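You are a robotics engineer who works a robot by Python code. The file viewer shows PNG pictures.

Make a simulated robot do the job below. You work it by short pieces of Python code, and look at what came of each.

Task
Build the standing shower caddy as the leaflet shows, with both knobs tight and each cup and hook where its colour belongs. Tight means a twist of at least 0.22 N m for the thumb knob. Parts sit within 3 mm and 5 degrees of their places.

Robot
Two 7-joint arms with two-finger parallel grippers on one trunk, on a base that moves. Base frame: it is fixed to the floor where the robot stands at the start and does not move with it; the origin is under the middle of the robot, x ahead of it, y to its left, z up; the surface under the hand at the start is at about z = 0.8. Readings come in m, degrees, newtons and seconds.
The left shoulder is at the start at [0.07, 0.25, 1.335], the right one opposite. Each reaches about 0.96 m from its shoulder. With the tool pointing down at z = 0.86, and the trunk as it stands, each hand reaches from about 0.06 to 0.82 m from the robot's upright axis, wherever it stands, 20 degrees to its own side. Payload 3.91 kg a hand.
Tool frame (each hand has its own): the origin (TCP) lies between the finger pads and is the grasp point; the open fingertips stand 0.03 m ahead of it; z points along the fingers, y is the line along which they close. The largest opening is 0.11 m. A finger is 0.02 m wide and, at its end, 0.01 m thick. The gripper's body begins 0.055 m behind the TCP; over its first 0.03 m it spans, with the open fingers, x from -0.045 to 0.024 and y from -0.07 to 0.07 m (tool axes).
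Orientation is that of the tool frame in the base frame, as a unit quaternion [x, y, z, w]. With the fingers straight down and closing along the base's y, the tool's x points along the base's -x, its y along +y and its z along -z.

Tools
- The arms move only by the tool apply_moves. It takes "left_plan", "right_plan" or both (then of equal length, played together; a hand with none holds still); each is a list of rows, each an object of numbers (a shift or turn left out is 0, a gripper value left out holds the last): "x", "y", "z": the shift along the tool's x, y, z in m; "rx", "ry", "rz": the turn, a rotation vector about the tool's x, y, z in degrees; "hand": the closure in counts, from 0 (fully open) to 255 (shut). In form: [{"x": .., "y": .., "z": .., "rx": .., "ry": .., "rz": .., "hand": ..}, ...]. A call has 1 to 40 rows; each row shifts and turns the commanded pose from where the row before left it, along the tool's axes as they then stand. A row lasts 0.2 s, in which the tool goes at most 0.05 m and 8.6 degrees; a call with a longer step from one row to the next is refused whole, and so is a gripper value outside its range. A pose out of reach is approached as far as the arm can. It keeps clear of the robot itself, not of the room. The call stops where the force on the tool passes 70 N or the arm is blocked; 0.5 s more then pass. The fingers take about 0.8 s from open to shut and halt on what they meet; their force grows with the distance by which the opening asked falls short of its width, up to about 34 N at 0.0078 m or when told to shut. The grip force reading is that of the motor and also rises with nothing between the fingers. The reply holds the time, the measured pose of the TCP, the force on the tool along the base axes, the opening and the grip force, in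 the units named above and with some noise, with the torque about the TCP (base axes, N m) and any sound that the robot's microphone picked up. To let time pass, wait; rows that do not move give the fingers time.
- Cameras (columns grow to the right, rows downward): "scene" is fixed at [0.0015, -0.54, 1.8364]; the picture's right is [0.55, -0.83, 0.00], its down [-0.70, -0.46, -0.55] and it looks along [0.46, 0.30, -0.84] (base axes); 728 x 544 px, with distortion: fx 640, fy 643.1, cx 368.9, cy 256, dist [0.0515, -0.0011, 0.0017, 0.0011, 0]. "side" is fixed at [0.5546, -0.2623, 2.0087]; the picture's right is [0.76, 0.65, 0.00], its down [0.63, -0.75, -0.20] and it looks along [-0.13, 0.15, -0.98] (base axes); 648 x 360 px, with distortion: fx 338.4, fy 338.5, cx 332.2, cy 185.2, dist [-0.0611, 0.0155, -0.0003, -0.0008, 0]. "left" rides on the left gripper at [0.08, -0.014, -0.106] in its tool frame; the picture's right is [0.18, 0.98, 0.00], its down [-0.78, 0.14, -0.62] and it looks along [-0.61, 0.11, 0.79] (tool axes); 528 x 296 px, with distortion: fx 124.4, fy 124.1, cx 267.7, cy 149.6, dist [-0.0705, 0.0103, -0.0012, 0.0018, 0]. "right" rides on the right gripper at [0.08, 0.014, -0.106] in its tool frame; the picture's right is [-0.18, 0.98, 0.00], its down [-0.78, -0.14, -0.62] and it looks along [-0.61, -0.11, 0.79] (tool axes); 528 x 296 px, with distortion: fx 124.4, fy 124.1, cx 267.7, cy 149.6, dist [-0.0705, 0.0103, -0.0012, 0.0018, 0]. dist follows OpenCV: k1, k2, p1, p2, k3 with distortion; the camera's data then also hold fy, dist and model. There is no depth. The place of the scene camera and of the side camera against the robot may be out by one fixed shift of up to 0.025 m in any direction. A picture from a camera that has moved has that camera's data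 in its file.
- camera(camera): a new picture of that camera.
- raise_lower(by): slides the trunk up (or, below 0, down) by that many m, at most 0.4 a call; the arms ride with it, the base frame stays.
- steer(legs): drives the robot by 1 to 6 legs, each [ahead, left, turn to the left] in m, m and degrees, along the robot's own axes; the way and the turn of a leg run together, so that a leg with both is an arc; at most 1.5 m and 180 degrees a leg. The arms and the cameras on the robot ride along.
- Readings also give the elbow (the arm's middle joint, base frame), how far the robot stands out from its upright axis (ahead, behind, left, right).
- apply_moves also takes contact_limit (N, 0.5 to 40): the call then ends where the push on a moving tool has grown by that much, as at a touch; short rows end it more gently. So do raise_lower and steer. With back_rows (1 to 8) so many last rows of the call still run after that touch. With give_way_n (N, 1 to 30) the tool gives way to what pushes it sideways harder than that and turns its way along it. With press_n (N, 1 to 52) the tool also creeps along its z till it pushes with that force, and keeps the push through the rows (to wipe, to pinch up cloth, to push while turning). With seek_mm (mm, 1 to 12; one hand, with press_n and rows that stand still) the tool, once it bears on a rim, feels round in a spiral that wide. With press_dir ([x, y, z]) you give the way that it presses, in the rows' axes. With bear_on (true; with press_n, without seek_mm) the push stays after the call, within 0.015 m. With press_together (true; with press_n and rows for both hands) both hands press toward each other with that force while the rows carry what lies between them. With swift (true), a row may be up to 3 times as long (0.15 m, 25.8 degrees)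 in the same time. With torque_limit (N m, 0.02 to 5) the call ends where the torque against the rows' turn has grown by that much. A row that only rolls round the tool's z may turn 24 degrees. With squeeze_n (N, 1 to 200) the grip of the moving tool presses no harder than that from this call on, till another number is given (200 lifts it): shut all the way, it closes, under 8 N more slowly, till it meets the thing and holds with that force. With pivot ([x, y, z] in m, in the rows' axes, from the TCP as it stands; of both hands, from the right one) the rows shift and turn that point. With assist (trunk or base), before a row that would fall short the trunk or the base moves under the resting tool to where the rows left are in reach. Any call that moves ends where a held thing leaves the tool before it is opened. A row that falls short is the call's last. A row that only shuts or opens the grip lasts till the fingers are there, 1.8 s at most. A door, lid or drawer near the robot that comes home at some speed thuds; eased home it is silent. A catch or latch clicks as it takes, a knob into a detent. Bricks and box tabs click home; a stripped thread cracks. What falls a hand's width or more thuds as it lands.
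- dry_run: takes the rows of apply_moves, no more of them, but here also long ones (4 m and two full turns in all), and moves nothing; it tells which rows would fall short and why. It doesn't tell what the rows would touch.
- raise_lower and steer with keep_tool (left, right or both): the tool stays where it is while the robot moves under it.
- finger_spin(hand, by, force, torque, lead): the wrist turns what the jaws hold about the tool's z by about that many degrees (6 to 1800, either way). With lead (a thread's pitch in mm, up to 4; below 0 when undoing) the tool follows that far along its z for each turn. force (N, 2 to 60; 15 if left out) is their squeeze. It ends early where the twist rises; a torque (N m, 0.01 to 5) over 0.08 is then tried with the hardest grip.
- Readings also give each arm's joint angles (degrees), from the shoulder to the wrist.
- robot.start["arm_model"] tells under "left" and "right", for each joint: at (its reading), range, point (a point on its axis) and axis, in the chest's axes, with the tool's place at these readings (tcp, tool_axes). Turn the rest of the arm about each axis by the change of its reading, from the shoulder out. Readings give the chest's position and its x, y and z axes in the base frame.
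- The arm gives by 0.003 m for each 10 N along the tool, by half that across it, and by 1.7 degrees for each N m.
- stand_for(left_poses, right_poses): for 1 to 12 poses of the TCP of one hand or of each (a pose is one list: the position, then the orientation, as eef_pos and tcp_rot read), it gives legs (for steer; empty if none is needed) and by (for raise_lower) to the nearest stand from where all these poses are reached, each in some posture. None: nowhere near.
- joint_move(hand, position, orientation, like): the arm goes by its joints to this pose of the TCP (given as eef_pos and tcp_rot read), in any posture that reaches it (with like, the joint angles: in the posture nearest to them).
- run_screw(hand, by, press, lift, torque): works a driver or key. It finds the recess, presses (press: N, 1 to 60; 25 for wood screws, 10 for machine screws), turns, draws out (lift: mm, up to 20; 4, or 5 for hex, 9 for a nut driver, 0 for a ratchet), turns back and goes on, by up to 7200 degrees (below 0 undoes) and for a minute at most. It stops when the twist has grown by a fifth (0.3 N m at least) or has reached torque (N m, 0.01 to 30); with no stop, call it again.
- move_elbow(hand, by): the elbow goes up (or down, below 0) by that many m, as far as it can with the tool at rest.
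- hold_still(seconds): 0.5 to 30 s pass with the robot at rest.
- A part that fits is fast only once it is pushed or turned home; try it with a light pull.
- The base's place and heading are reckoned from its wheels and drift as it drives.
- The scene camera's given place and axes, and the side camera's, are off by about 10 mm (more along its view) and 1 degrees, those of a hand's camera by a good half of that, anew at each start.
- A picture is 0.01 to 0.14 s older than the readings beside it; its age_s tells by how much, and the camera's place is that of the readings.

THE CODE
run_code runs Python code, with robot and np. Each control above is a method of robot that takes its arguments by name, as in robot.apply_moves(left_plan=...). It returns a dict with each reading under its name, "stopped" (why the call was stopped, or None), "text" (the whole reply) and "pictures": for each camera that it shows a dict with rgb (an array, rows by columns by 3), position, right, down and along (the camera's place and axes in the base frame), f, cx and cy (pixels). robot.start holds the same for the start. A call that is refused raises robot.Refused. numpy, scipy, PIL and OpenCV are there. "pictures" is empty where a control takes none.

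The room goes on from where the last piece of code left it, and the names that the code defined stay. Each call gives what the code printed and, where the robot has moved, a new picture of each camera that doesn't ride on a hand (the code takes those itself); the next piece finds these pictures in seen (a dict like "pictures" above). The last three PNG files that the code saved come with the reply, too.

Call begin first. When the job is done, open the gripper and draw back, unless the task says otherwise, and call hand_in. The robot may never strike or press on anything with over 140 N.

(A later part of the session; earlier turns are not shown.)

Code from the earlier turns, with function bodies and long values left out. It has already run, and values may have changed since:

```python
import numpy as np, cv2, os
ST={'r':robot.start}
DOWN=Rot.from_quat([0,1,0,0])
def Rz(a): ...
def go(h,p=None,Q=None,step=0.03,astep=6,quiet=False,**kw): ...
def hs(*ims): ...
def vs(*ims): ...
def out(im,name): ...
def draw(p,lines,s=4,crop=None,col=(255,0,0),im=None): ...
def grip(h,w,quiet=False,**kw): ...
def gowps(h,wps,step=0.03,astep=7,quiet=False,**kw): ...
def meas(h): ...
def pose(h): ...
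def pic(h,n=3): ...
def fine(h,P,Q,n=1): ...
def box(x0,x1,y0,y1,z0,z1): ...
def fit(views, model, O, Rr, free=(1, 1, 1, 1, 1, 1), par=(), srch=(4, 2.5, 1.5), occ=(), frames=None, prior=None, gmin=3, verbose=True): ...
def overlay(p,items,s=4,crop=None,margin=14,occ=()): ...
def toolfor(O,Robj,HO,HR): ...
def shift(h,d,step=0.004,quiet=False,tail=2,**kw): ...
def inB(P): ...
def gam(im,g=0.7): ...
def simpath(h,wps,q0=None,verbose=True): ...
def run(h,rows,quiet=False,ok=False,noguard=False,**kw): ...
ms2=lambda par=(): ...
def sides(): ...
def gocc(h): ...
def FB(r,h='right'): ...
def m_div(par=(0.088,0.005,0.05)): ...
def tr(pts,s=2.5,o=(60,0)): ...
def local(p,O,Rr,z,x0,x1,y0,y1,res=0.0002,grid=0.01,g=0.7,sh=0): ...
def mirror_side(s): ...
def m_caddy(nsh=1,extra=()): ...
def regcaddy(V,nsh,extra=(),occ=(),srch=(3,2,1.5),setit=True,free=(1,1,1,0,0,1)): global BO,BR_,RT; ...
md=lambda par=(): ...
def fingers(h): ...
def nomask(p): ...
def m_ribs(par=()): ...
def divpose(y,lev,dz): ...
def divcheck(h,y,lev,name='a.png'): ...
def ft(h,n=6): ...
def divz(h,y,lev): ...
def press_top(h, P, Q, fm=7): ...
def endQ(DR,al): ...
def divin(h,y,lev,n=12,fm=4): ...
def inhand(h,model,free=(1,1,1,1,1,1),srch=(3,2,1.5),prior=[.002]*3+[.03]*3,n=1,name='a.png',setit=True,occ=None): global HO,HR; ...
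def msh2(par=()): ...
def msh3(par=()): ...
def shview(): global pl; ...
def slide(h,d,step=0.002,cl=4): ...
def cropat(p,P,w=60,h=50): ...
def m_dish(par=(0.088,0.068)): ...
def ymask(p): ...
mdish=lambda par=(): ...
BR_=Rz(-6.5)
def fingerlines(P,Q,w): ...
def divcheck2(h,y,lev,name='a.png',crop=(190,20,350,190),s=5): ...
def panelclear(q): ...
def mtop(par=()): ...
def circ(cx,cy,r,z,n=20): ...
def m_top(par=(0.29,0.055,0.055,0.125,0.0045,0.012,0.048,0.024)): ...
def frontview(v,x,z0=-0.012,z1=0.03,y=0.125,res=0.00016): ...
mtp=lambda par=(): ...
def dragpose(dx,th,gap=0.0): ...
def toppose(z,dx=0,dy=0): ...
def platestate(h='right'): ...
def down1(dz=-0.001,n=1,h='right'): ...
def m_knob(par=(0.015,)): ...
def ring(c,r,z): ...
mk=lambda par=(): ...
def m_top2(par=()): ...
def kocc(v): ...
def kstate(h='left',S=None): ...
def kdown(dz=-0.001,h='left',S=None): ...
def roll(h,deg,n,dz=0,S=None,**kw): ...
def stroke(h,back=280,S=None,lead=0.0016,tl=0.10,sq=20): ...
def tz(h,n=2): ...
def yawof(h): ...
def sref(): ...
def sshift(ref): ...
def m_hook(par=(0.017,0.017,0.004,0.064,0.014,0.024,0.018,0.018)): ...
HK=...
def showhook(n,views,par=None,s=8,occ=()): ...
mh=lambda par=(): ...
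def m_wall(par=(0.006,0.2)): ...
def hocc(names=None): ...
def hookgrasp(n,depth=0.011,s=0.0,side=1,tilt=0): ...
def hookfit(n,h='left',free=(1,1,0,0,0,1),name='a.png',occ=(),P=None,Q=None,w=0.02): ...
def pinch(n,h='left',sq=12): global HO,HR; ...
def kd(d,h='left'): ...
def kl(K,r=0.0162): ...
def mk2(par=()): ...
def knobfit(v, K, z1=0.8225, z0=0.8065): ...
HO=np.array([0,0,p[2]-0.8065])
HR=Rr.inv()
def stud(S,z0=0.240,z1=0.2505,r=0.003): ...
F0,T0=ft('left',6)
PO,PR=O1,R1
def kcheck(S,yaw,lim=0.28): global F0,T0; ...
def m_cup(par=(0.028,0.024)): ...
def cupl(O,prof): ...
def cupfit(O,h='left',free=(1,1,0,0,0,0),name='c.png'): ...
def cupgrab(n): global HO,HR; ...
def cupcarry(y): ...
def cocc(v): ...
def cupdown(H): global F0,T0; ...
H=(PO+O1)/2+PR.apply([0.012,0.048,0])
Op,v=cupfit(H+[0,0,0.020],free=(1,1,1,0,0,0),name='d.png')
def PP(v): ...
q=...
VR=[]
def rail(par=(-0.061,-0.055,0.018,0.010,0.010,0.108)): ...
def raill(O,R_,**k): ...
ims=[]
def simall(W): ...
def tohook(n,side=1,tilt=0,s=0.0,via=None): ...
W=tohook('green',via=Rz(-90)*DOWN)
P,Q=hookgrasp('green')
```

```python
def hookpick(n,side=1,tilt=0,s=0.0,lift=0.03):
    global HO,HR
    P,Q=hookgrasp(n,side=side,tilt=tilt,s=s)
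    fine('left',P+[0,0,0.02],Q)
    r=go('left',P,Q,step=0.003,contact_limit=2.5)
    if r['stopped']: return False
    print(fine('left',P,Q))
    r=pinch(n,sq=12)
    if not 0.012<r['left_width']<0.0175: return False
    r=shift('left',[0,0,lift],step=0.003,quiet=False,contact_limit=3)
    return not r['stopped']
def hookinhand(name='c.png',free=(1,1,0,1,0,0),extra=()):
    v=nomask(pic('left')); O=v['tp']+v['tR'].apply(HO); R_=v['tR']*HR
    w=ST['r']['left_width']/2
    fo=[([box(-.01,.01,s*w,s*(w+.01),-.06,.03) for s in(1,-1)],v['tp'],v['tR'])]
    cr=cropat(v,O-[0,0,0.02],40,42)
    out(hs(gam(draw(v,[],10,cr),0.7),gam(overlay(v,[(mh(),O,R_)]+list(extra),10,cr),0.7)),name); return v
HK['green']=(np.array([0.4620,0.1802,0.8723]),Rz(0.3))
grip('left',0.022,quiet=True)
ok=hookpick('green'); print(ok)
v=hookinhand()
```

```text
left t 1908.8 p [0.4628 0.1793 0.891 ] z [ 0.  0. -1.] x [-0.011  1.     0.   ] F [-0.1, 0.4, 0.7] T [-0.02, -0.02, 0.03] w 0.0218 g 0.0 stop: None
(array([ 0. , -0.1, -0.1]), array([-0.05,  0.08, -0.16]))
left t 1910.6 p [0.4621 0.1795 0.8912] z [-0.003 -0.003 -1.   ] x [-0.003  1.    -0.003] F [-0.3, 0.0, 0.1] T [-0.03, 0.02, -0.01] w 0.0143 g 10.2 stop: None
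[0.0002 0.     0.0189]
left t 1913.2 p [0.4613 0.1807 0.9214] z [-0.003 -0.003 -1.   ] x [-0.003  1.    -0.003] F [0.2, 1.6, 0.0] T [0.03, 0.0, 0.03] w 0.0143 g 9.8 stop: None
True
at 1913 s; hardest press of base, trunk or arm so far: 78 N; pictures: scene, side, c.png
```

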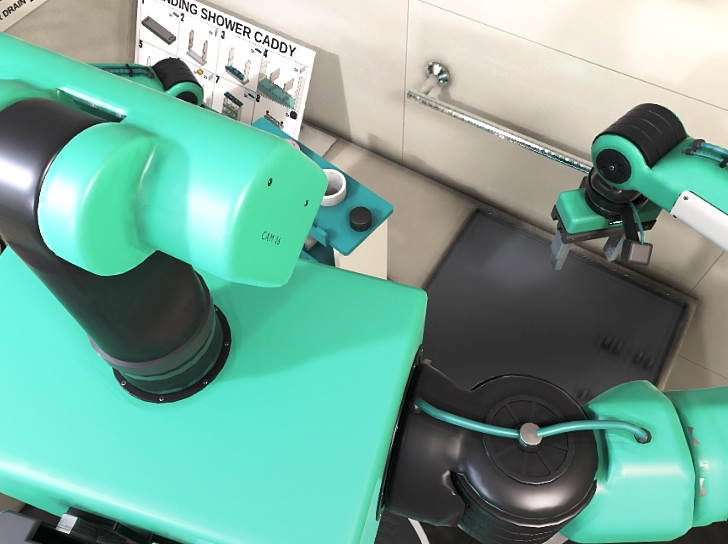

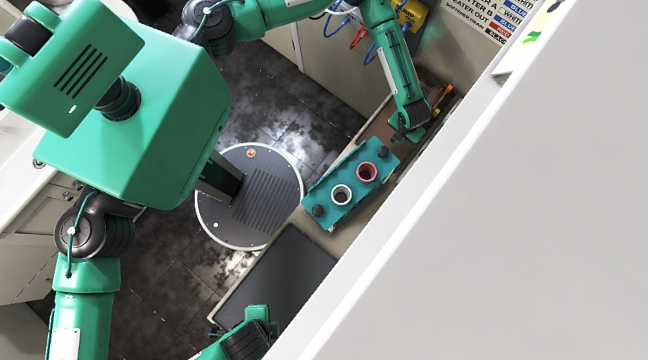

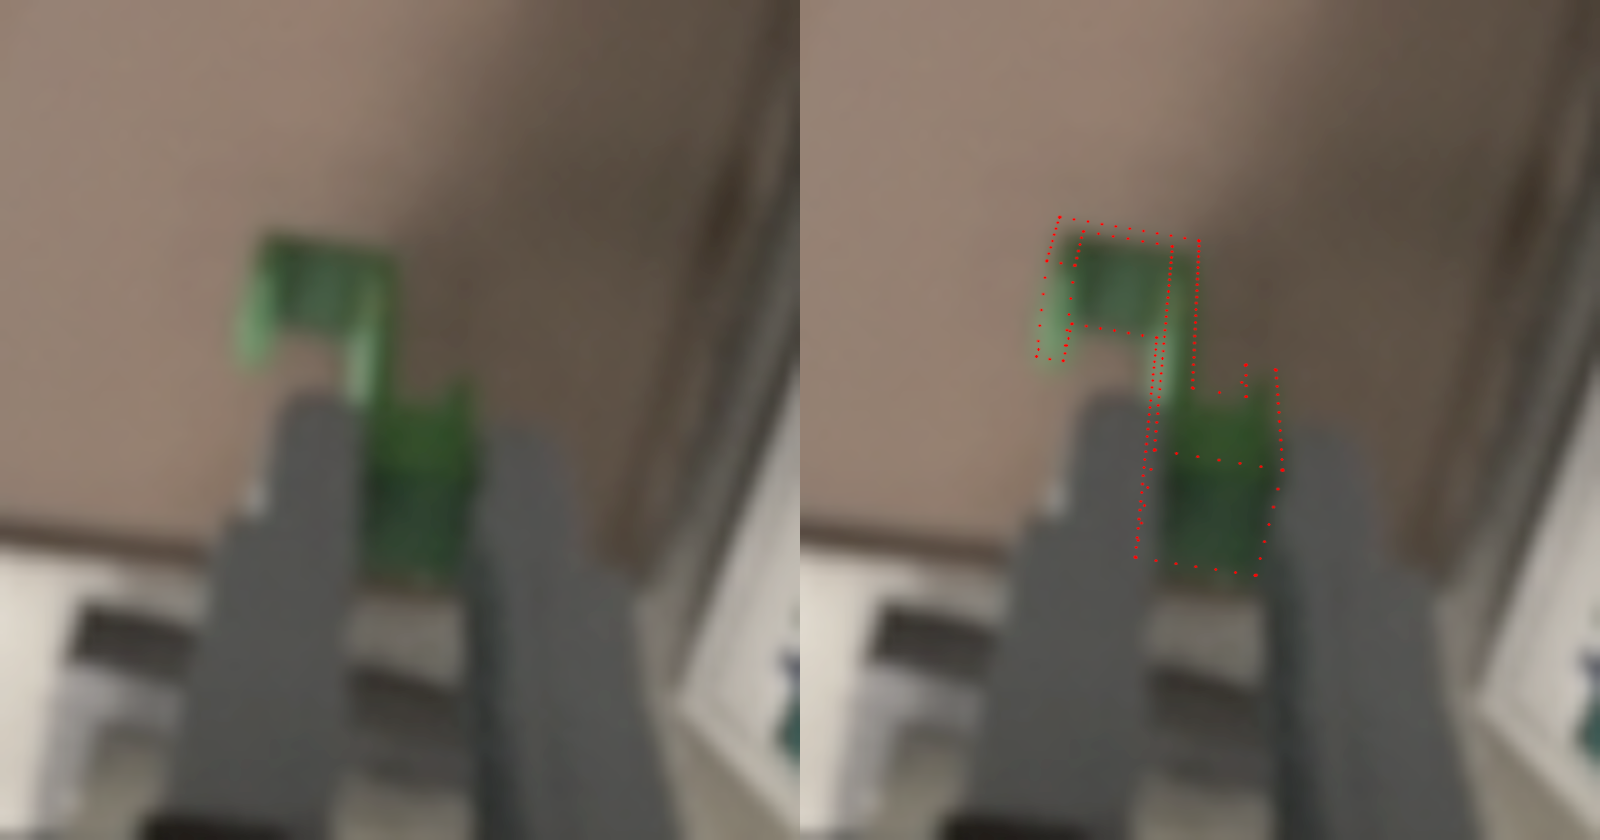

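```python
NY={'red':0.08,'orange':0.04,'yellow':0.0,'green':-0.04,'blue':-0.08}
def hookcarry(n):
    p,Rr=pose('left')
    P,Q=toolfor(PP((-0.095,NY[n],0.075)),PR,HO,HR)
    W=[(np.r_[p[:2],max(p[2],0.985)],Rr),((0.39,0.21,1.16),Q),(P,Q)]
    return W
W=hookcarry('green'); simall(W)
gowps('left',W,step=0.025)
P,Q=toolfor(PP((-0.080,NY['green'],0.052)),PR,HO,HR); go('left',P,Q,step=0.01,quiet=True,contact_limit=3)
def hookrefit(v,free=(1,0,0,0,0,0)):
    global HO,HR
    w=ST['r']['left_width']/2
    fo=[([box(-.0085,.0085,s*(w+.003),s*(w+.01),-.06,.028) for s in(1,-1)],v['tp'],v['tR'])]
    O,R_,_=fit([v],mh,HO,HR,free=free,frames=[(v['tp'],v['tR'])],occ=fo,srch=(2,1.5,1.2),prior=[.002]*3+[.03]*3)
    return O,R_
v=hookinhand()
print(hookrefit(v)[0]); print(hookrefit(v,(1,1,0,0,0,0))[0]); hookrefit(v,(1,1,1,0,1,0))
```

```text
[  81.   56. -101.   96.   83.  -72.  -65.] elbow [0.13 0.31 1.29] wrist [0.46 0.18 1.18] m 43 e 0.0 clear 0.059 None
   panel (np.float64(0.037), np.float64(0.107))
[ 96.  70. -95. 110.  92. -90. -75.] elbow [0.04 0.33 1.35] wrist [0.39 0.21 1.35] m 25 e 0.0 clear 0.068 None
   panel (np.float64(0.015), np.float64(0.085))
[ 95.  38. -93. 132.  94. -87. -20.] elbow [0.25 0.25 1.37] wrist [ 0.35 -0.11  1.35] m 12 e 0.0 clear 0.137 0.328
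   panel (np.float64(0.096), np.float64(0.166))
left t 1920.0 p [ 0.3521 -0.1073  1.1589] z [-0.003 -0.003 -1.   ] x [ 0.113  0.994 -0.003] F [-0.9, -0.6, -0.8] T [-0.01, 0.0, -0.01] w 0.0143 g 10.1 stop: None
fit n 58 rms 0.26 O [-0.0017  0.      0.0189] dO [-1.9  0.   0. ] dR [0. 0. 0.] par [] sd [0.2 0.  0.  0.  0.  0. ]
[-0.0017  0.      0.0189]
fit n 58 rms 0.23 O [-0.0017  0.0006  0.0189] dO [-1.9  0.6  0. ] dR [0. 0. 0.] par [] sd [0.2 0.1 0.  0.  0.  0. ]
[-0.0017  0.0006  0.0189]
fit n 61 rms 0.23 O [-0.0019  0.0007  0.0191] dO [-2.1  0.7  0.2] dR [0.   0.18 0.  ] par [] sd [0.8 0.1 1.2 0.  7.5 0. ]
at 1922 s; hardest press of base, trunk or arm so far: 78 N; pictures: scene, side, c.png
```

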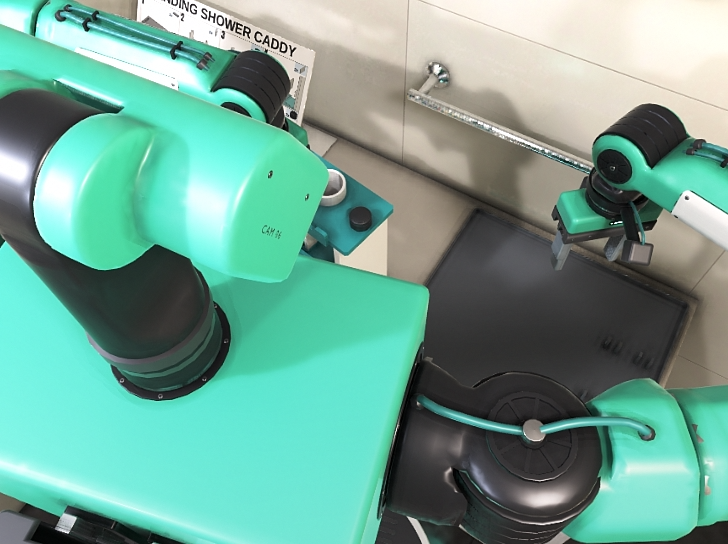

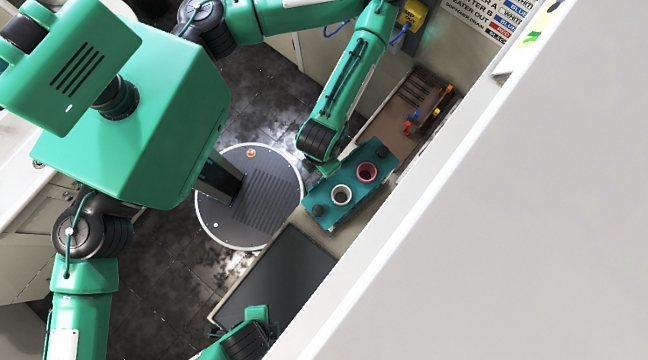

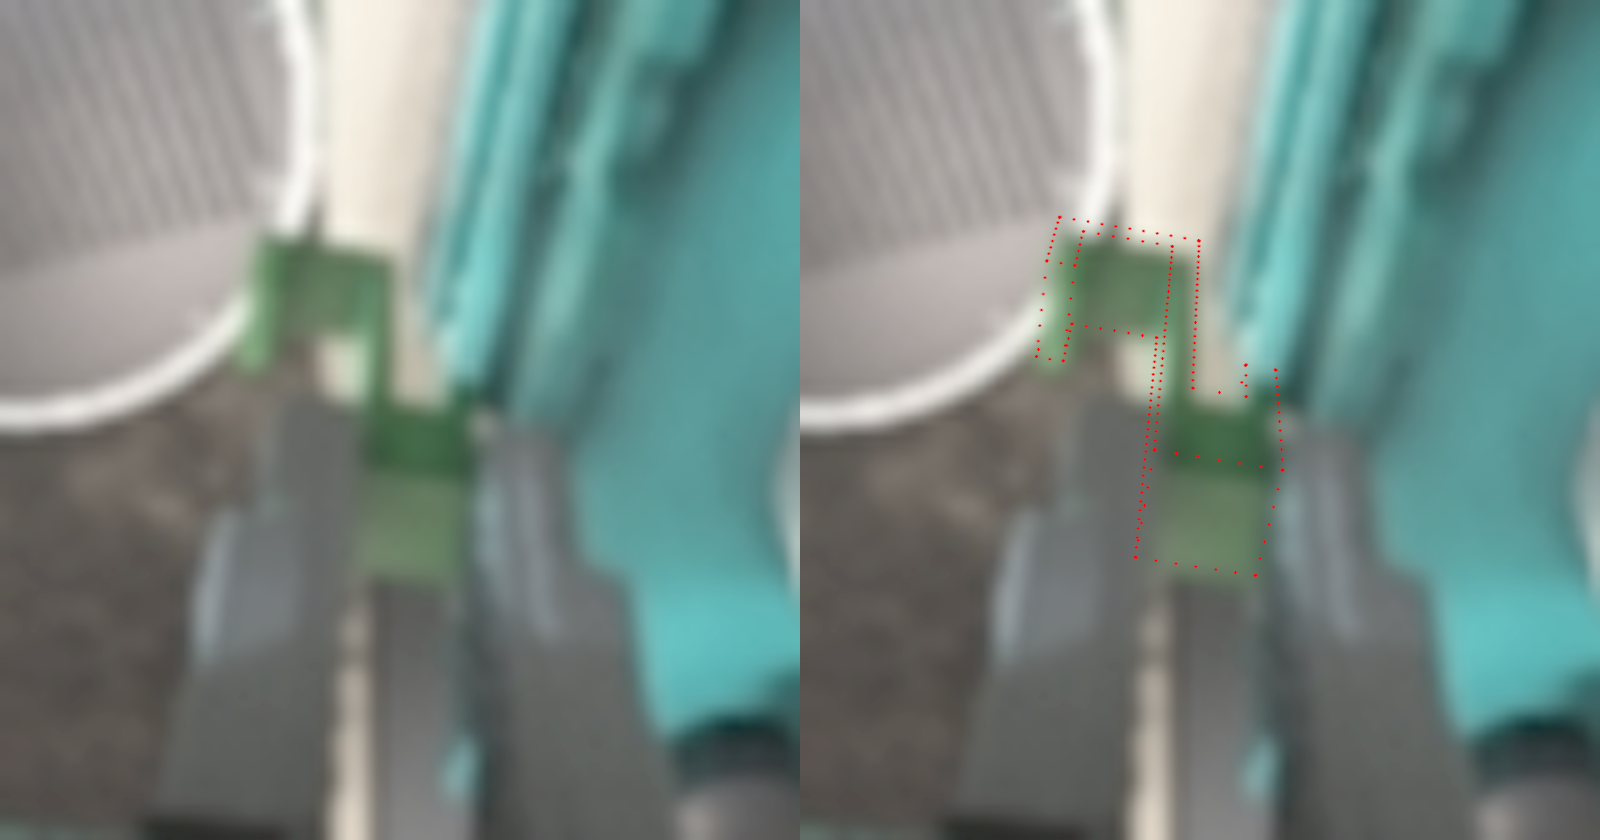

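```python
HO=np.array([-0.0015,0.0005,0.0189])
def hstate():
    pm,Rm=meas('left'); return np.round(PR.inv().apply(pm+Rm.apply(HO)-PO)*1000,1)
def hmove(d,cl=None,tail=3):
    kw={} if cl is None else dict(contact_limit=cl)
    r=shift('left',PR.apply(d),step=0.002,quiet=True,tail=tail,**kw); F=BR_.inv().apply(r['left_wrist_force'])-F0; T=BR_.inv().apply(r['left_ft_torque'])-T0
    ex=[l for l in r['text'].split('\n') if any(k in l.lower() for k in('click','sound','snap','thud','heard','crack'))]
    print(hstate(),'F',np.round(F,1),'T',np.round(T,2),'stop' if r['stopped'] else '',ex); return F,r
def hto(x,y,z,n=1):
    P,Q=toolfor(PP((x,y,z)),PR,HO,HR); go('left',P,Q,step=0.004,quiet=True,contact_limit=3); return fine('left',P,Q,n)
def hview(name='c.png'):
    v=nomask(pic('left')); O=v['tp']+v['tR'].apply(HO); R_=v['tR']*HR
    cr=cropat(v,O-[0,0,0.035],40,50); im=gam(overlay(v,[(mh(),O,R_)],10,cr),0.8)
    out(hs(gam(draw(v,[],10,cr),0.8),draw(v,raill(PO,PR),10,cr,(255,255,0),im)),name); return v
F0,T0=ft('left',3)
print(hto(-0.0605,NY['green'],0.047))
v=hview()
```

```text
(array([ 0.2,  0.2, -0.3]), array([-0.07,  0.27,  0.2 ]))
at 1926 s; hardest press of base, trunk or arm so far: 78 N; pictures: scene, side, c.png
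```

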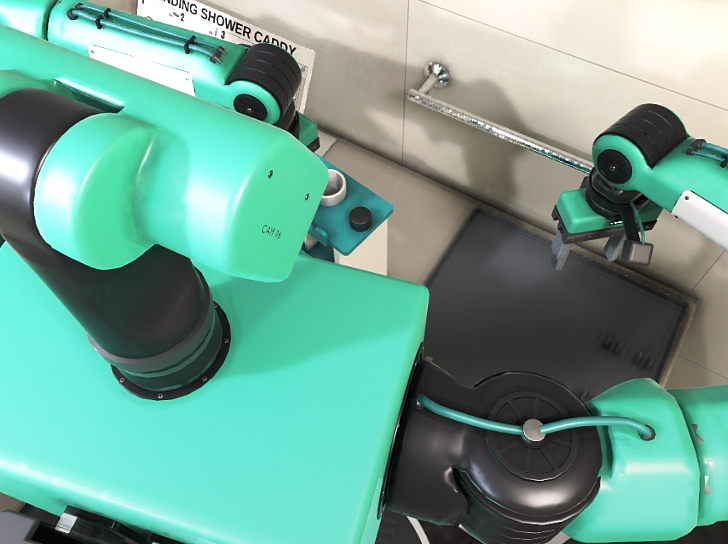

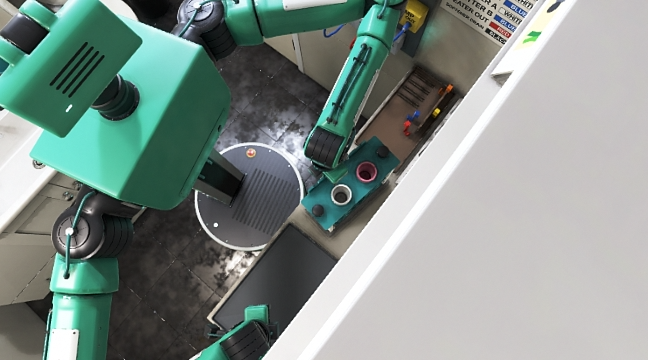

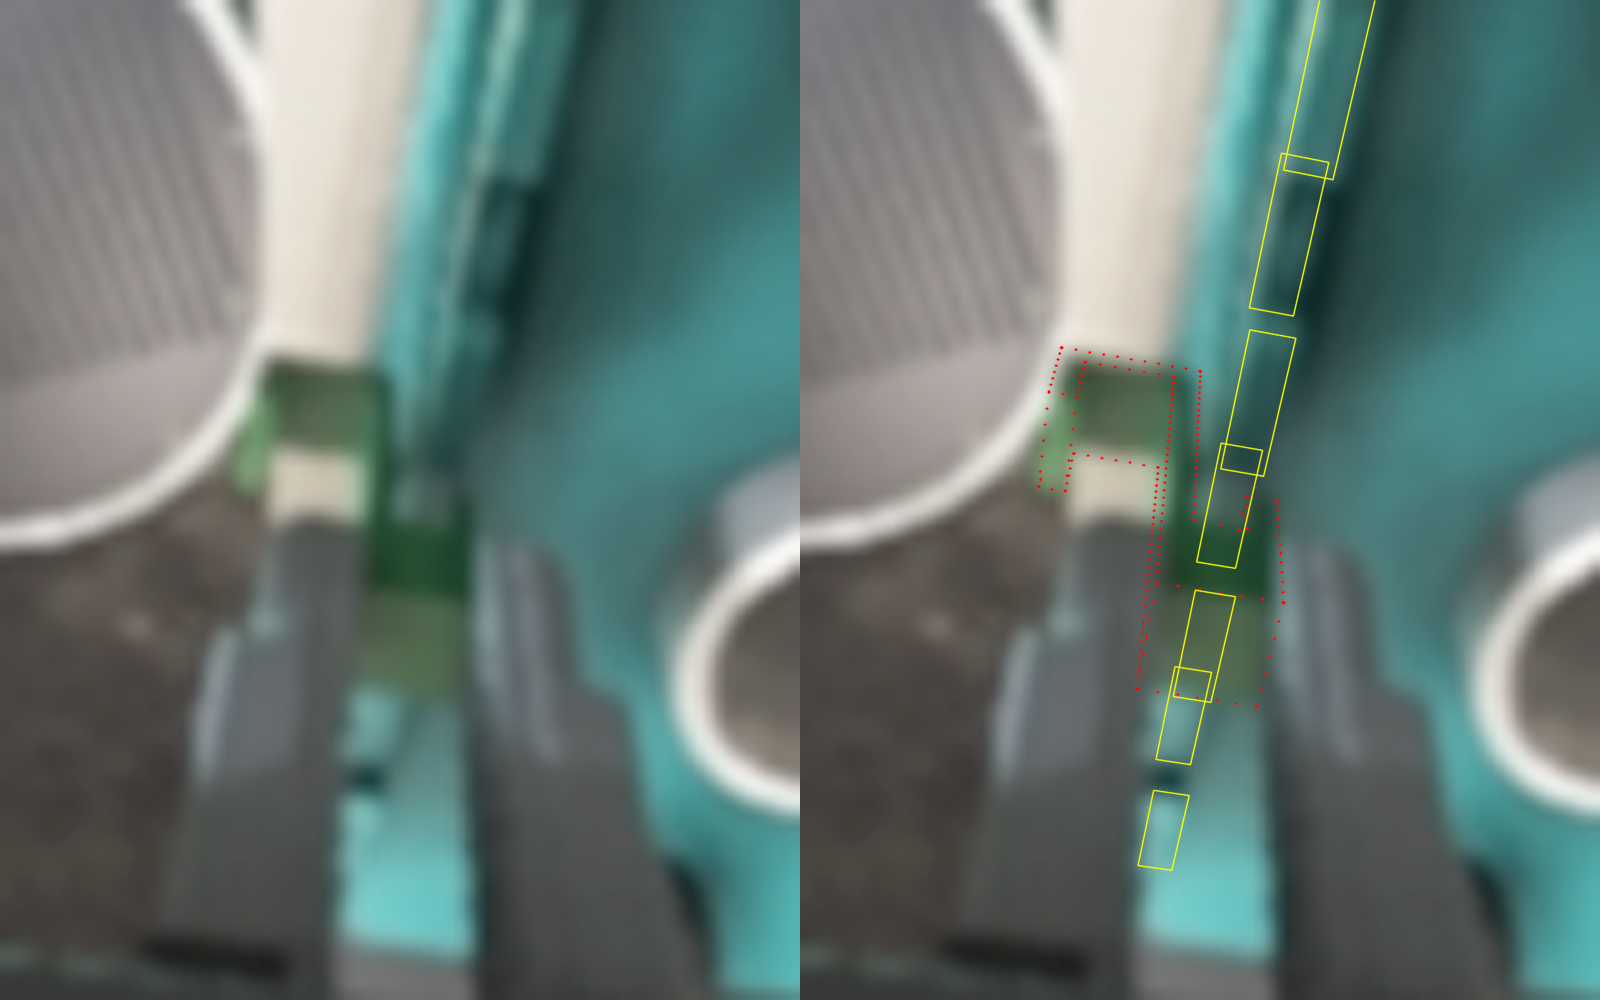

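```python
def hdown(zmin=0.020):
    for i in range(30):
        z=hstate()[2]/1000
        F,r=hmove([0,0,-0.002 if z>0.0305 else -0.001],cl=2.5)
        if F[2]>1.8 or r['stopped'] or np.hypot(*F[:2])>2.5 or z<zmin: break
print(hto(-0.0577,NY['green'],0.046,2))
hdown()
v=hview()
```

```text
(array([-0.1, -0.1,  0.2]), array([ 0.5 ,  0.19, -0.4 ]))
[-58.1 -40.   44. ] F [0.4 0.6 0. ] T [-0.01 -0.02  0.02]  []
[-57.8 -40.3  41.9] F [ 0.2 -0.3 -0.2] T [0.03 0.   0.02]  []
[-58.4 -40.2  39.6] F [-0.   0.5  0. ] T [0.01 0.02 0.04]  []
[-59.3 -39.8  38.9] F [ 0.9  0.1 -0.2] T [0.01 0.01 0.04]  []
[-58.  -39.8  36.9] F [-0.2  0.7 -0.2] T [ 0.03 -0.04  0.02]  []
[-57.9 -41.9  35.3] F [0.3 0.8 0.4] T [ 0.01 -0.   -0.01]  []
[-57.2 -41.   33.5] F [0.  0.  0.5] T [ 0.03 -0.03  0.03]  []
[-57.9 -39.9  29.9] F [ 1.3 -0.8 -0.1] T [ 0.   -0.03  0.01]  []
[-58.6 -40.4  28.2] F [ 0.8 -0.6 -0.2] T [0.02 0.01 0.02]  []
[-59.2 -39.6  28. ] F [ 0.2 -0.   0.8] T [ 0.01 -0.04  0.04]  []
[-59.2 -39.5  28. ] F [ 1.7 -1.   2.1] T [-0.01 -0.1   0.04]  []
at 1939 s; hardest press of base, trunk or arm so far: 78 N; pictures: scene, side, c.png
```

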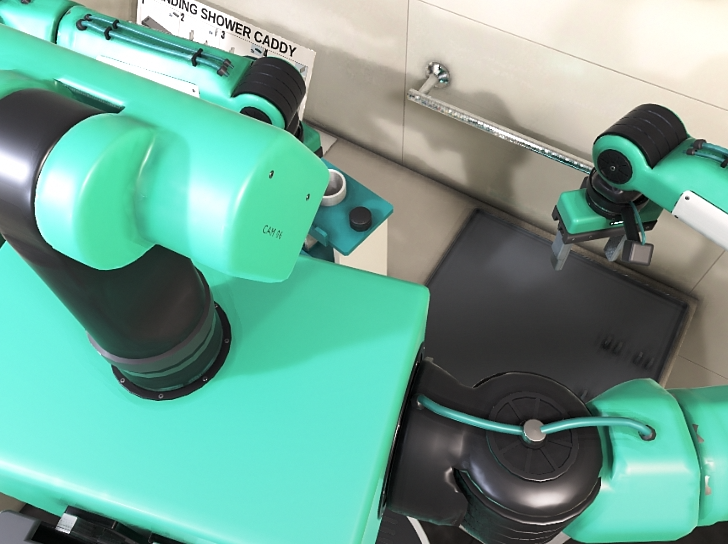

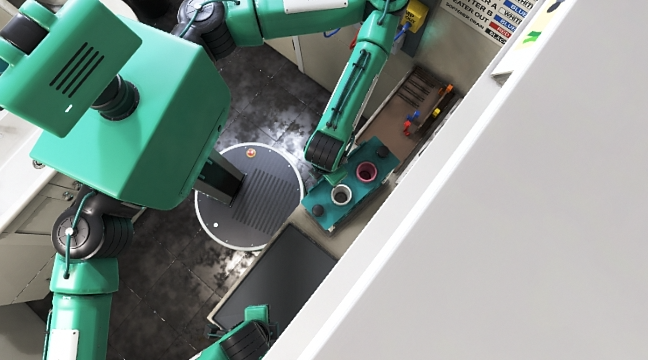

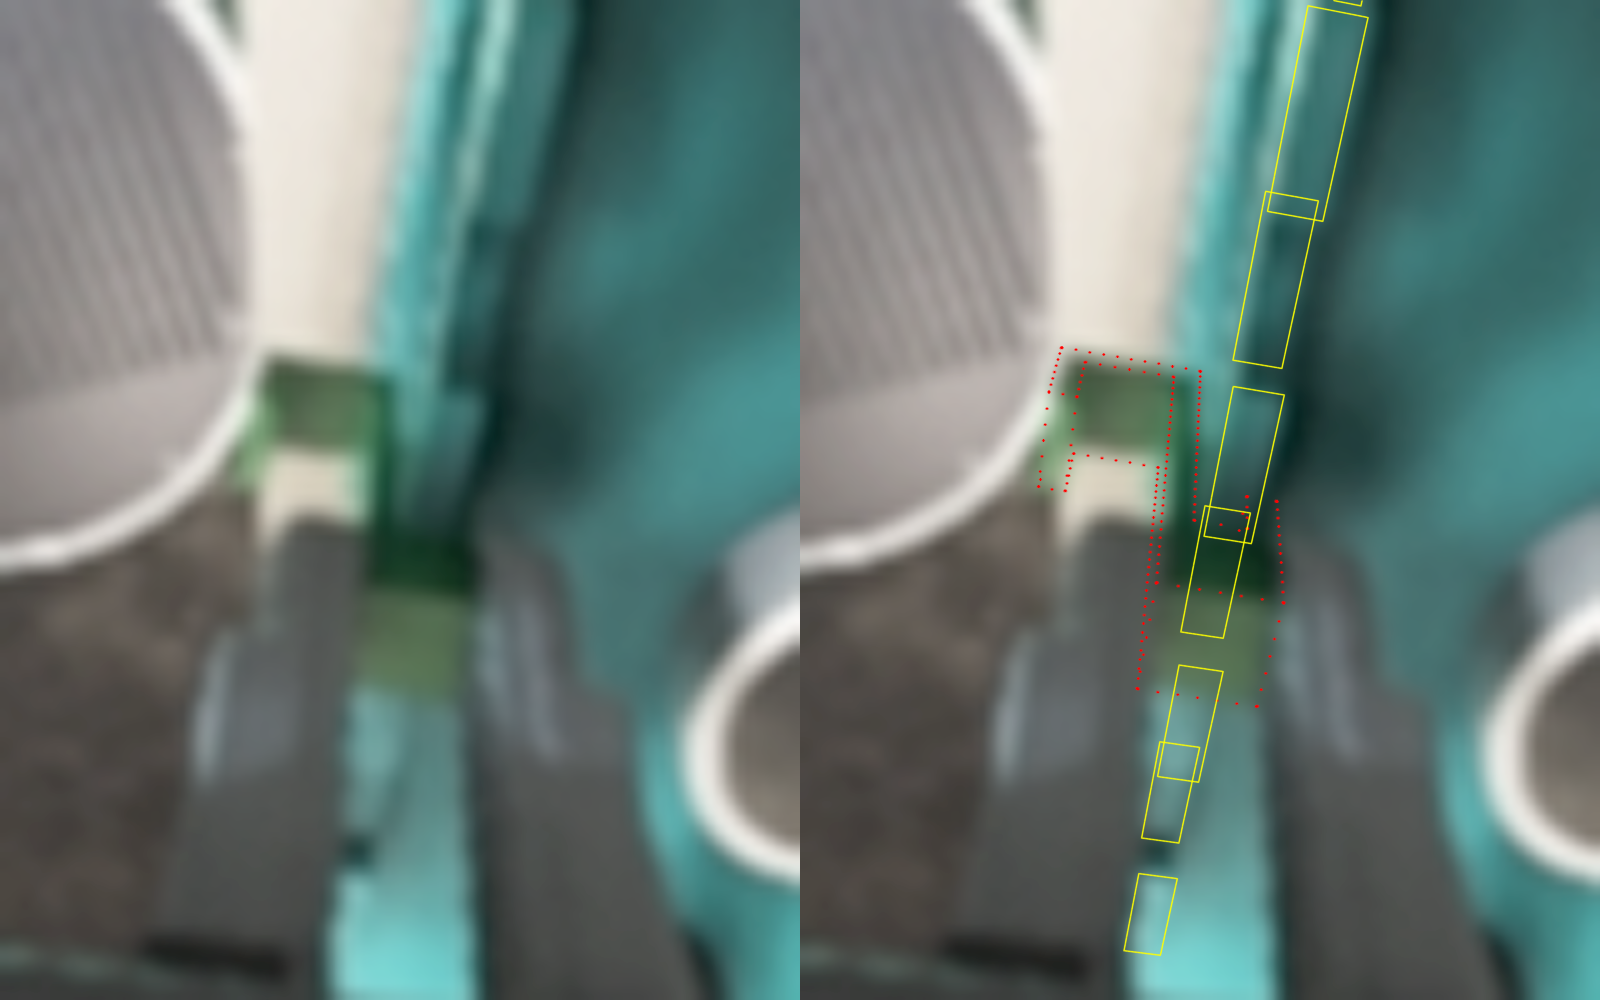

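```python
hmove([0.0008,-0.0003,0])
for i in range(6):
    F,r=hmove([0,0,-0.0008])
    if F[2]>5.5: break
v=hview()
```

```text
[-59.2 -39.6  28. ] F [0.7 0.1 2.2] T [ 0.02 -0.06  0.04]  []
[-59.2 -39.8  28. ] F [-0.2  1.1  5.3] T [-0.01 -0.    0.05]  []
[-57.6 -40.5  27.7] F [-0.2  0.6  4.6] T [0.03 0.01 0.03]  []
[-57.6 -40.6  27.7] F [0.2 0.5 7.3] T [-0.05  0.   -0.05]  []
at 1943 s; hardest press of base, trunk or arm so far: 78 N; pictures: scene, side, c.png
```

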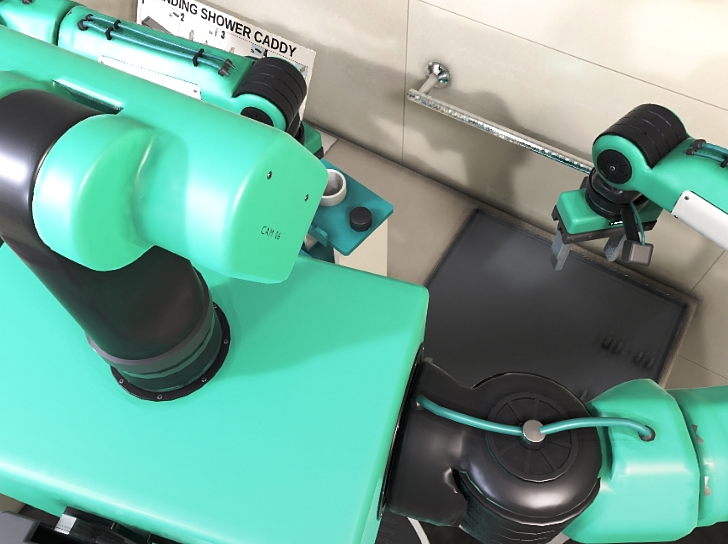

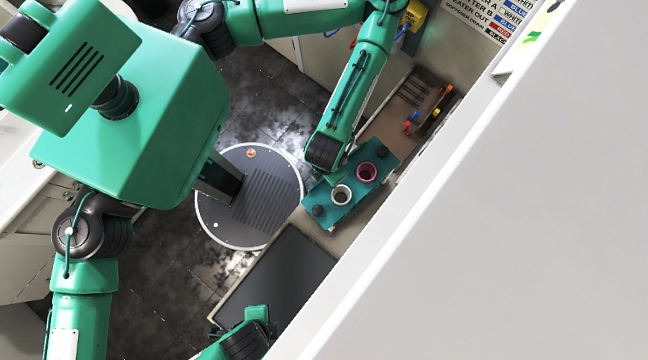

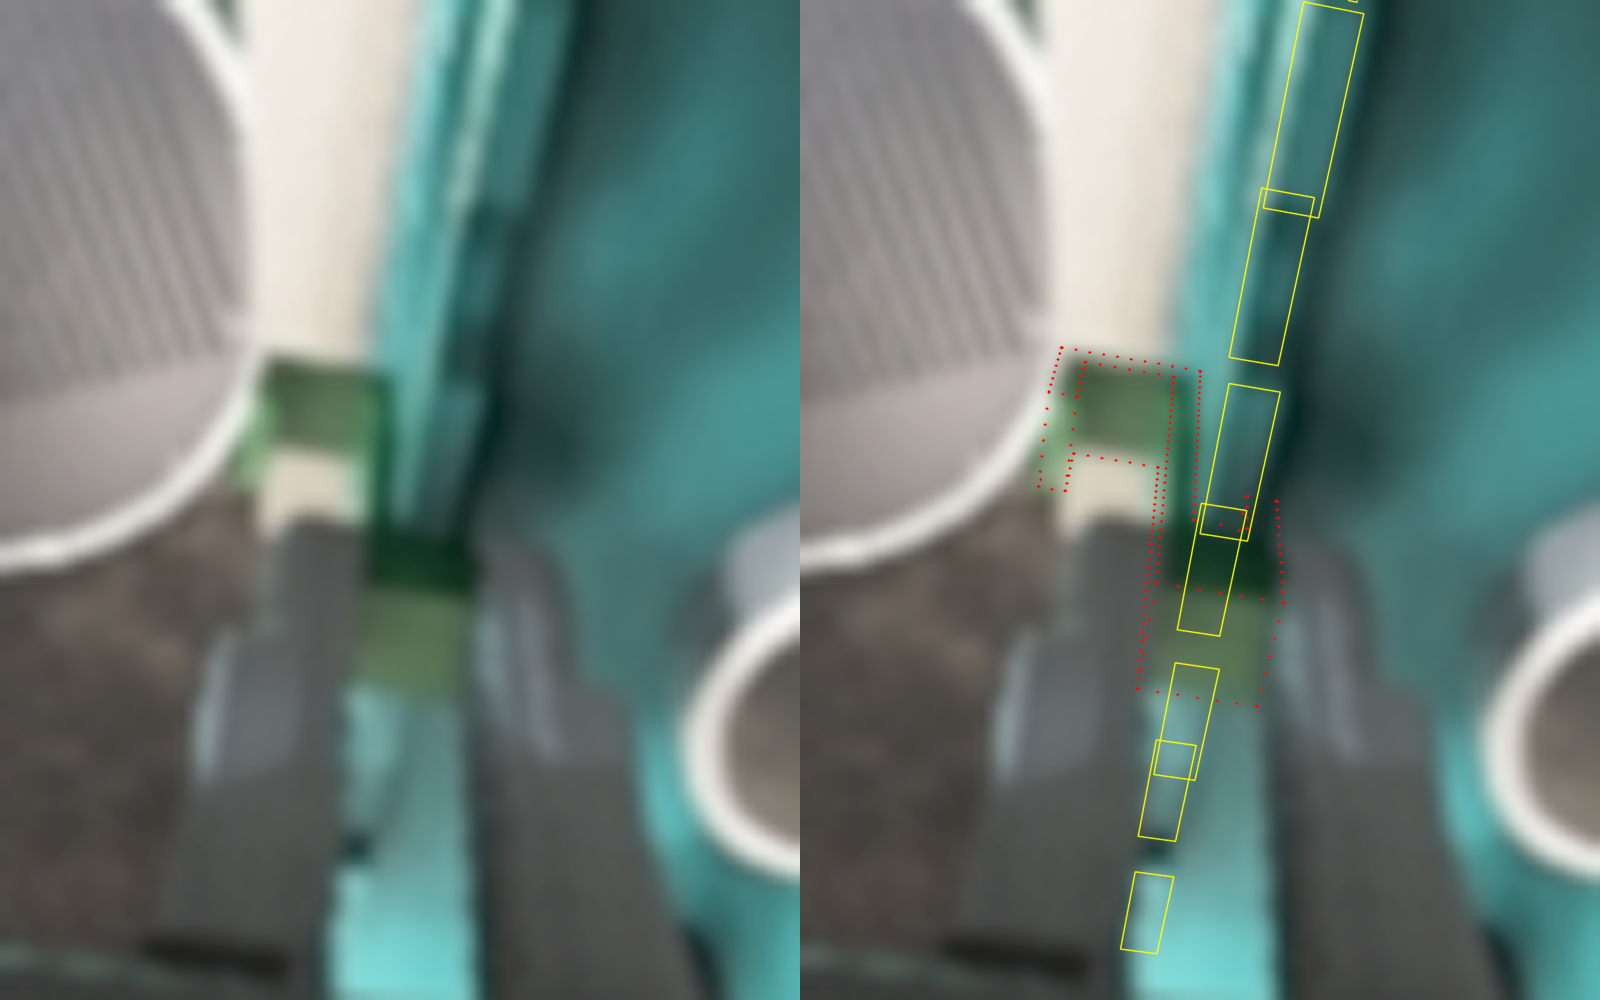

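```python
hmove([0,0,0.0035])
for i in range(6):
    F,r=hmove([0,0.001,0])
    if abs(F[1])>1.6: break
print('--')
for i in range(12):
    F,r=hmove([0,-0.001,0])
    if F[1]>1.6: break
```

```text
[-57.6 -40.6  27.7] F [-0.1  0.6  2.1] T [0.04 0.   0.01]  []
[-57.1 -39.2  29.1] F [ 0.7 -0.4  0.8] T [ 0.01  0.05 -0.02]  []
[-57.9 -39.9  27.9] F [ 0.1 -2.2  0.8] T [-0.08 -0.02  0.01]  []
--
[-57.8 -40.1  28.2] F [ 0.2  1.  -0.4] T [-0.    0.03 -0.  ]  []
[-58.6 -40.3  28.8] F [ 0.6 -0.5  1. ] T [ 0.02 -0.01  0.02]  []
[-58.6 -40.6  27.8] F [1.4 1.9 0.4] T [ 0.11 -0.01  0.02]  []
at 1948 s; hardest press of base, trunk or arm so far: 78 N; pictures: scene, side
```

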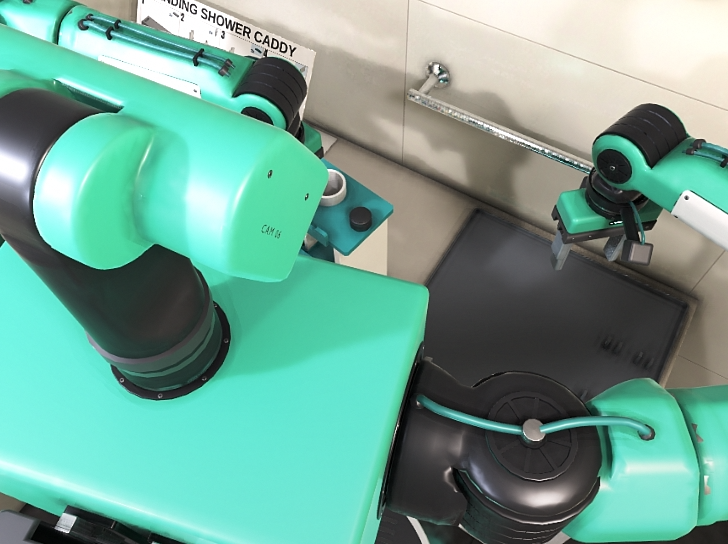

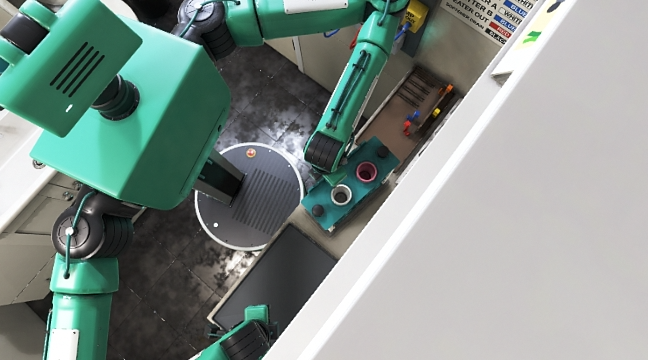

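```python
hmove([0,0.001,-0.0005])
def hrelease():
    grip('left',0.0185,quiet=True); grip('left',0.026,quiet=True)
    shift('left',[0,0,0.025],step=0.004,quiet=True)
hrelease()
HR_={}
def hcheck(n,name='c.png'):
    v=nomask(pic('left')); O=PP((-0.058,NY[n],0.0277))
    O1,R1,_=fit([v],mh,O,PR,free=(1,1,0,0,0,0),srch=(2,1.5,1.2),occ=fingers('left'),prior=[.002]*3+[.03]*3)
    print(n,np.round(PR.inv().apply(O1-PO)*1000,1))
    cr=cropat(v,O-[0,0,0.02],45,45)
    out(hs(gam(draw(v,[],10,cr),0.8),gam(overlay(v,[(mh(),O,PR)],10,cr,occ=fingers('left')),0.8)),name)
hcheck('green')
```

```text
[-57.3 -40.6  29.2] F [ 0.4  0.2 -0.1] T [ 0.01 -0.06  0.01]  []
fit n 74 rms 0.22 O [ 0.3893 -0.1115  1.092 ] dO [ 1.1 -1.5  0. ] dR [0. 0. 0.] par [] sd [0.1 0.2 0.  0.  0.  0. ]
green [-56.7 -41.4  27.7]
at 1952 s; hardest press of base, trunk or arm so far: 78 N; pictures: scene, side, c.png
```

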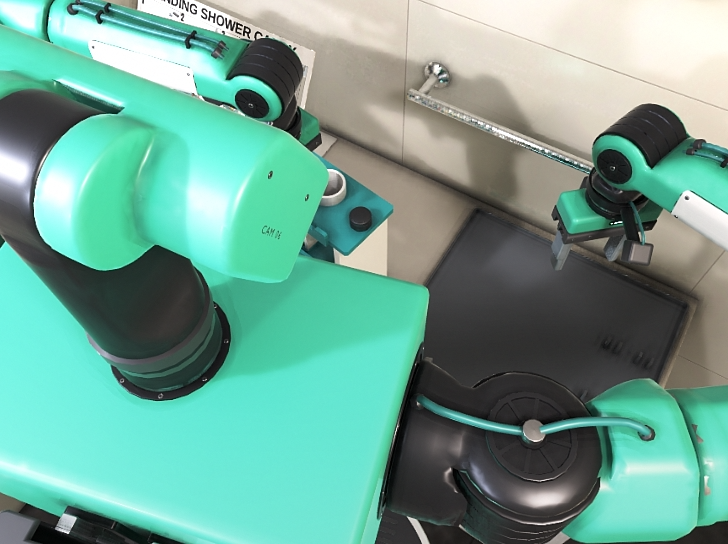

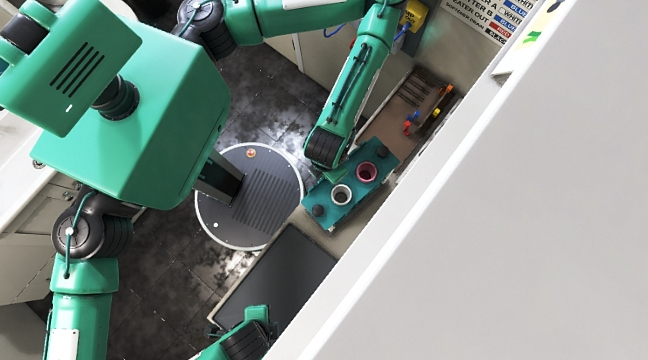

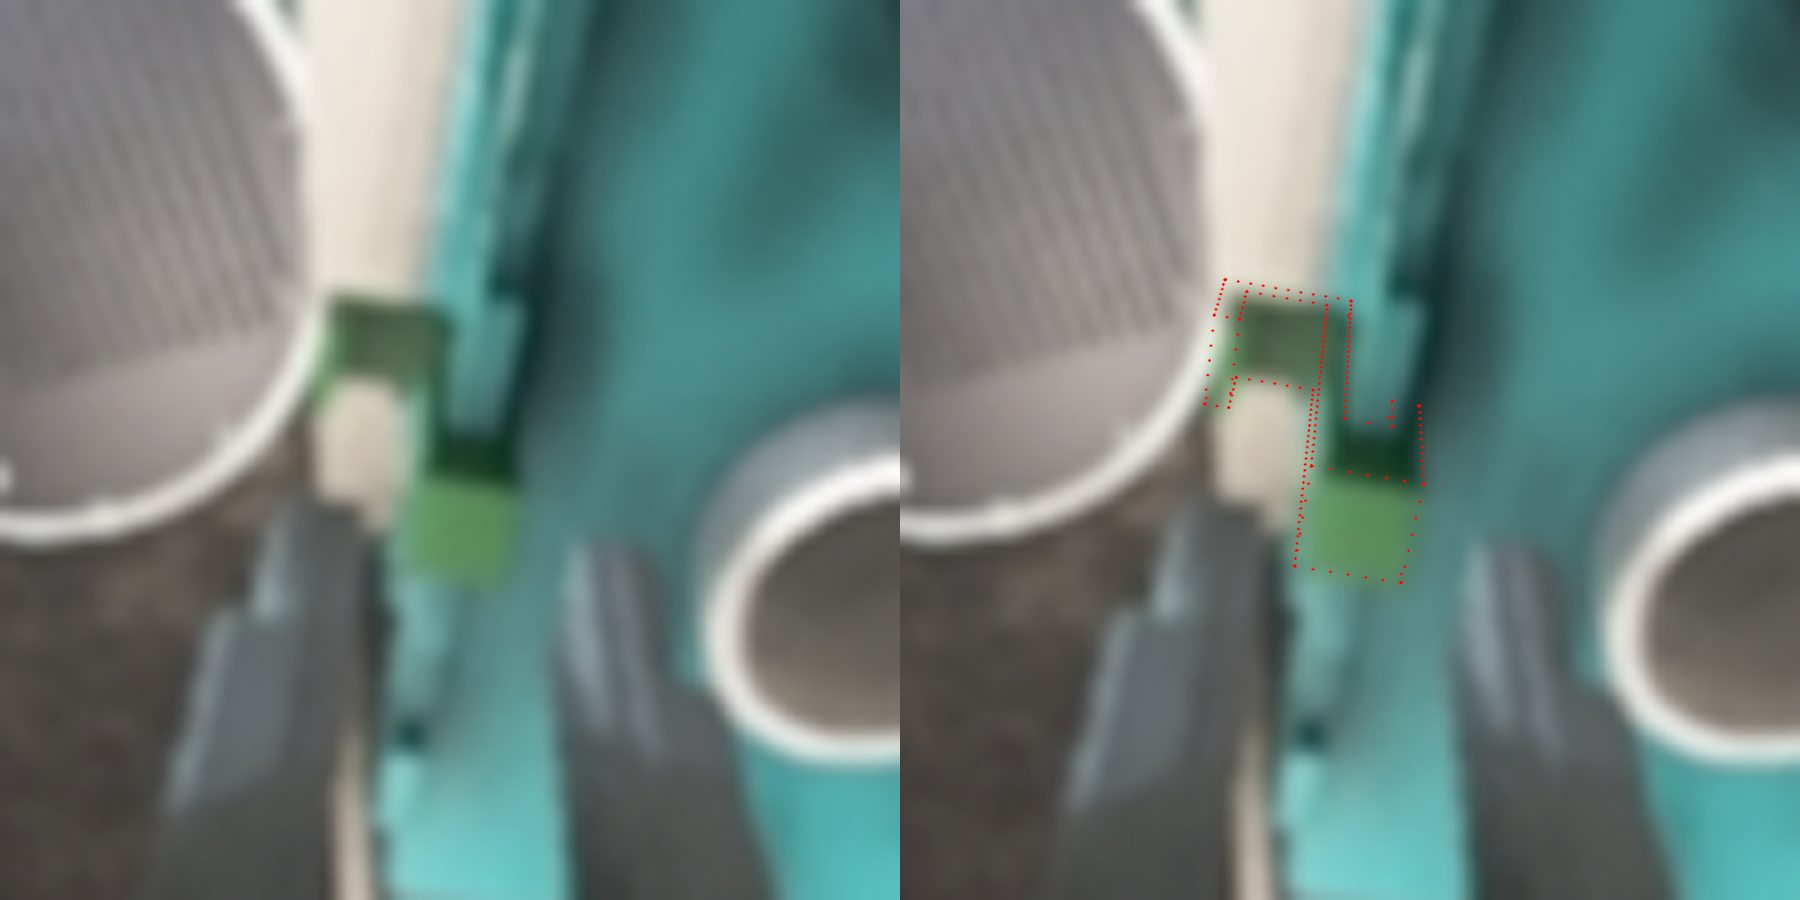

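```python
def hookhover(n,side=1,tilt=0,s=0.0,via=None,occ=()):
    grip('left',0.022,quiet=True)
    W=tohook(n,side,tilt,s,via); simall(W)
    gowps('left',W,step=0.025,quiet=True)
    P,Q=hookgrasp(n,side=side,tilt=tilt,s=s)
    go('left',P+[0,0,0.024],Q,step=0.006,quiet=True,contact_limit=3); print(fine('left',P+[0,0,0.024],Q))
    return hookfit(n,P=P,Q=Q,w=0.022,name='c.png',occ=occ)
O1,R1,v=hookhover('blue',via=Rz(-80)*DOWN)
```

```text
[ 94.  35. -94. 126.  92. -87. -24.] elbow [0.26 0.24 1.36] wrist [ 0.39 -0.11  1.34] m 17 e 0.0 clear 0.117 0.295
   panel (np.float64(0.108), np.float64(0.178))
[ 94.  66. -96. 109.  91. -88. -55.] elbow [0.07 0.33 1.35] wrist [0.41 0.19 1.34] m 18 e 0.0 clear 0.126 0.294
   panel (np.float64(0.019), np.float64(0.089))
[  82.   62. -100.   84.   88.  -73.  -64.] elbow [0.1  0.32 1.31] wrist [0.45 0.31 1.2 ] m 29 e 0.0 clear 0.152 None
   panel (np.float64(0.026), np.float64(0.096))
[  76.   59. -102.   79.   87.  -66.  -65.] elbow [0.11 0.31 1.28] wrist [0.45 0.31 1.13] m 43 e 0.0 clear 0.183 None
   panel (np.float64(0.033), np.float64(0.103))
(array([0.5, 0.1, 0.3]), array([ 0.03, -0.09,  0.08]))
fit n 59 rms 0.21 O [0.4485 0.3054 0.8728] dO [-1.1 -0.4  0. ] dR [0.   0.   1.18] par [] sd [ 0.2  0.3  0.   0.   0.  15.1]
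at 1962 s; hardest press of base, trunk or arm so far: 78 N; pictures: scene, side, c.png
```

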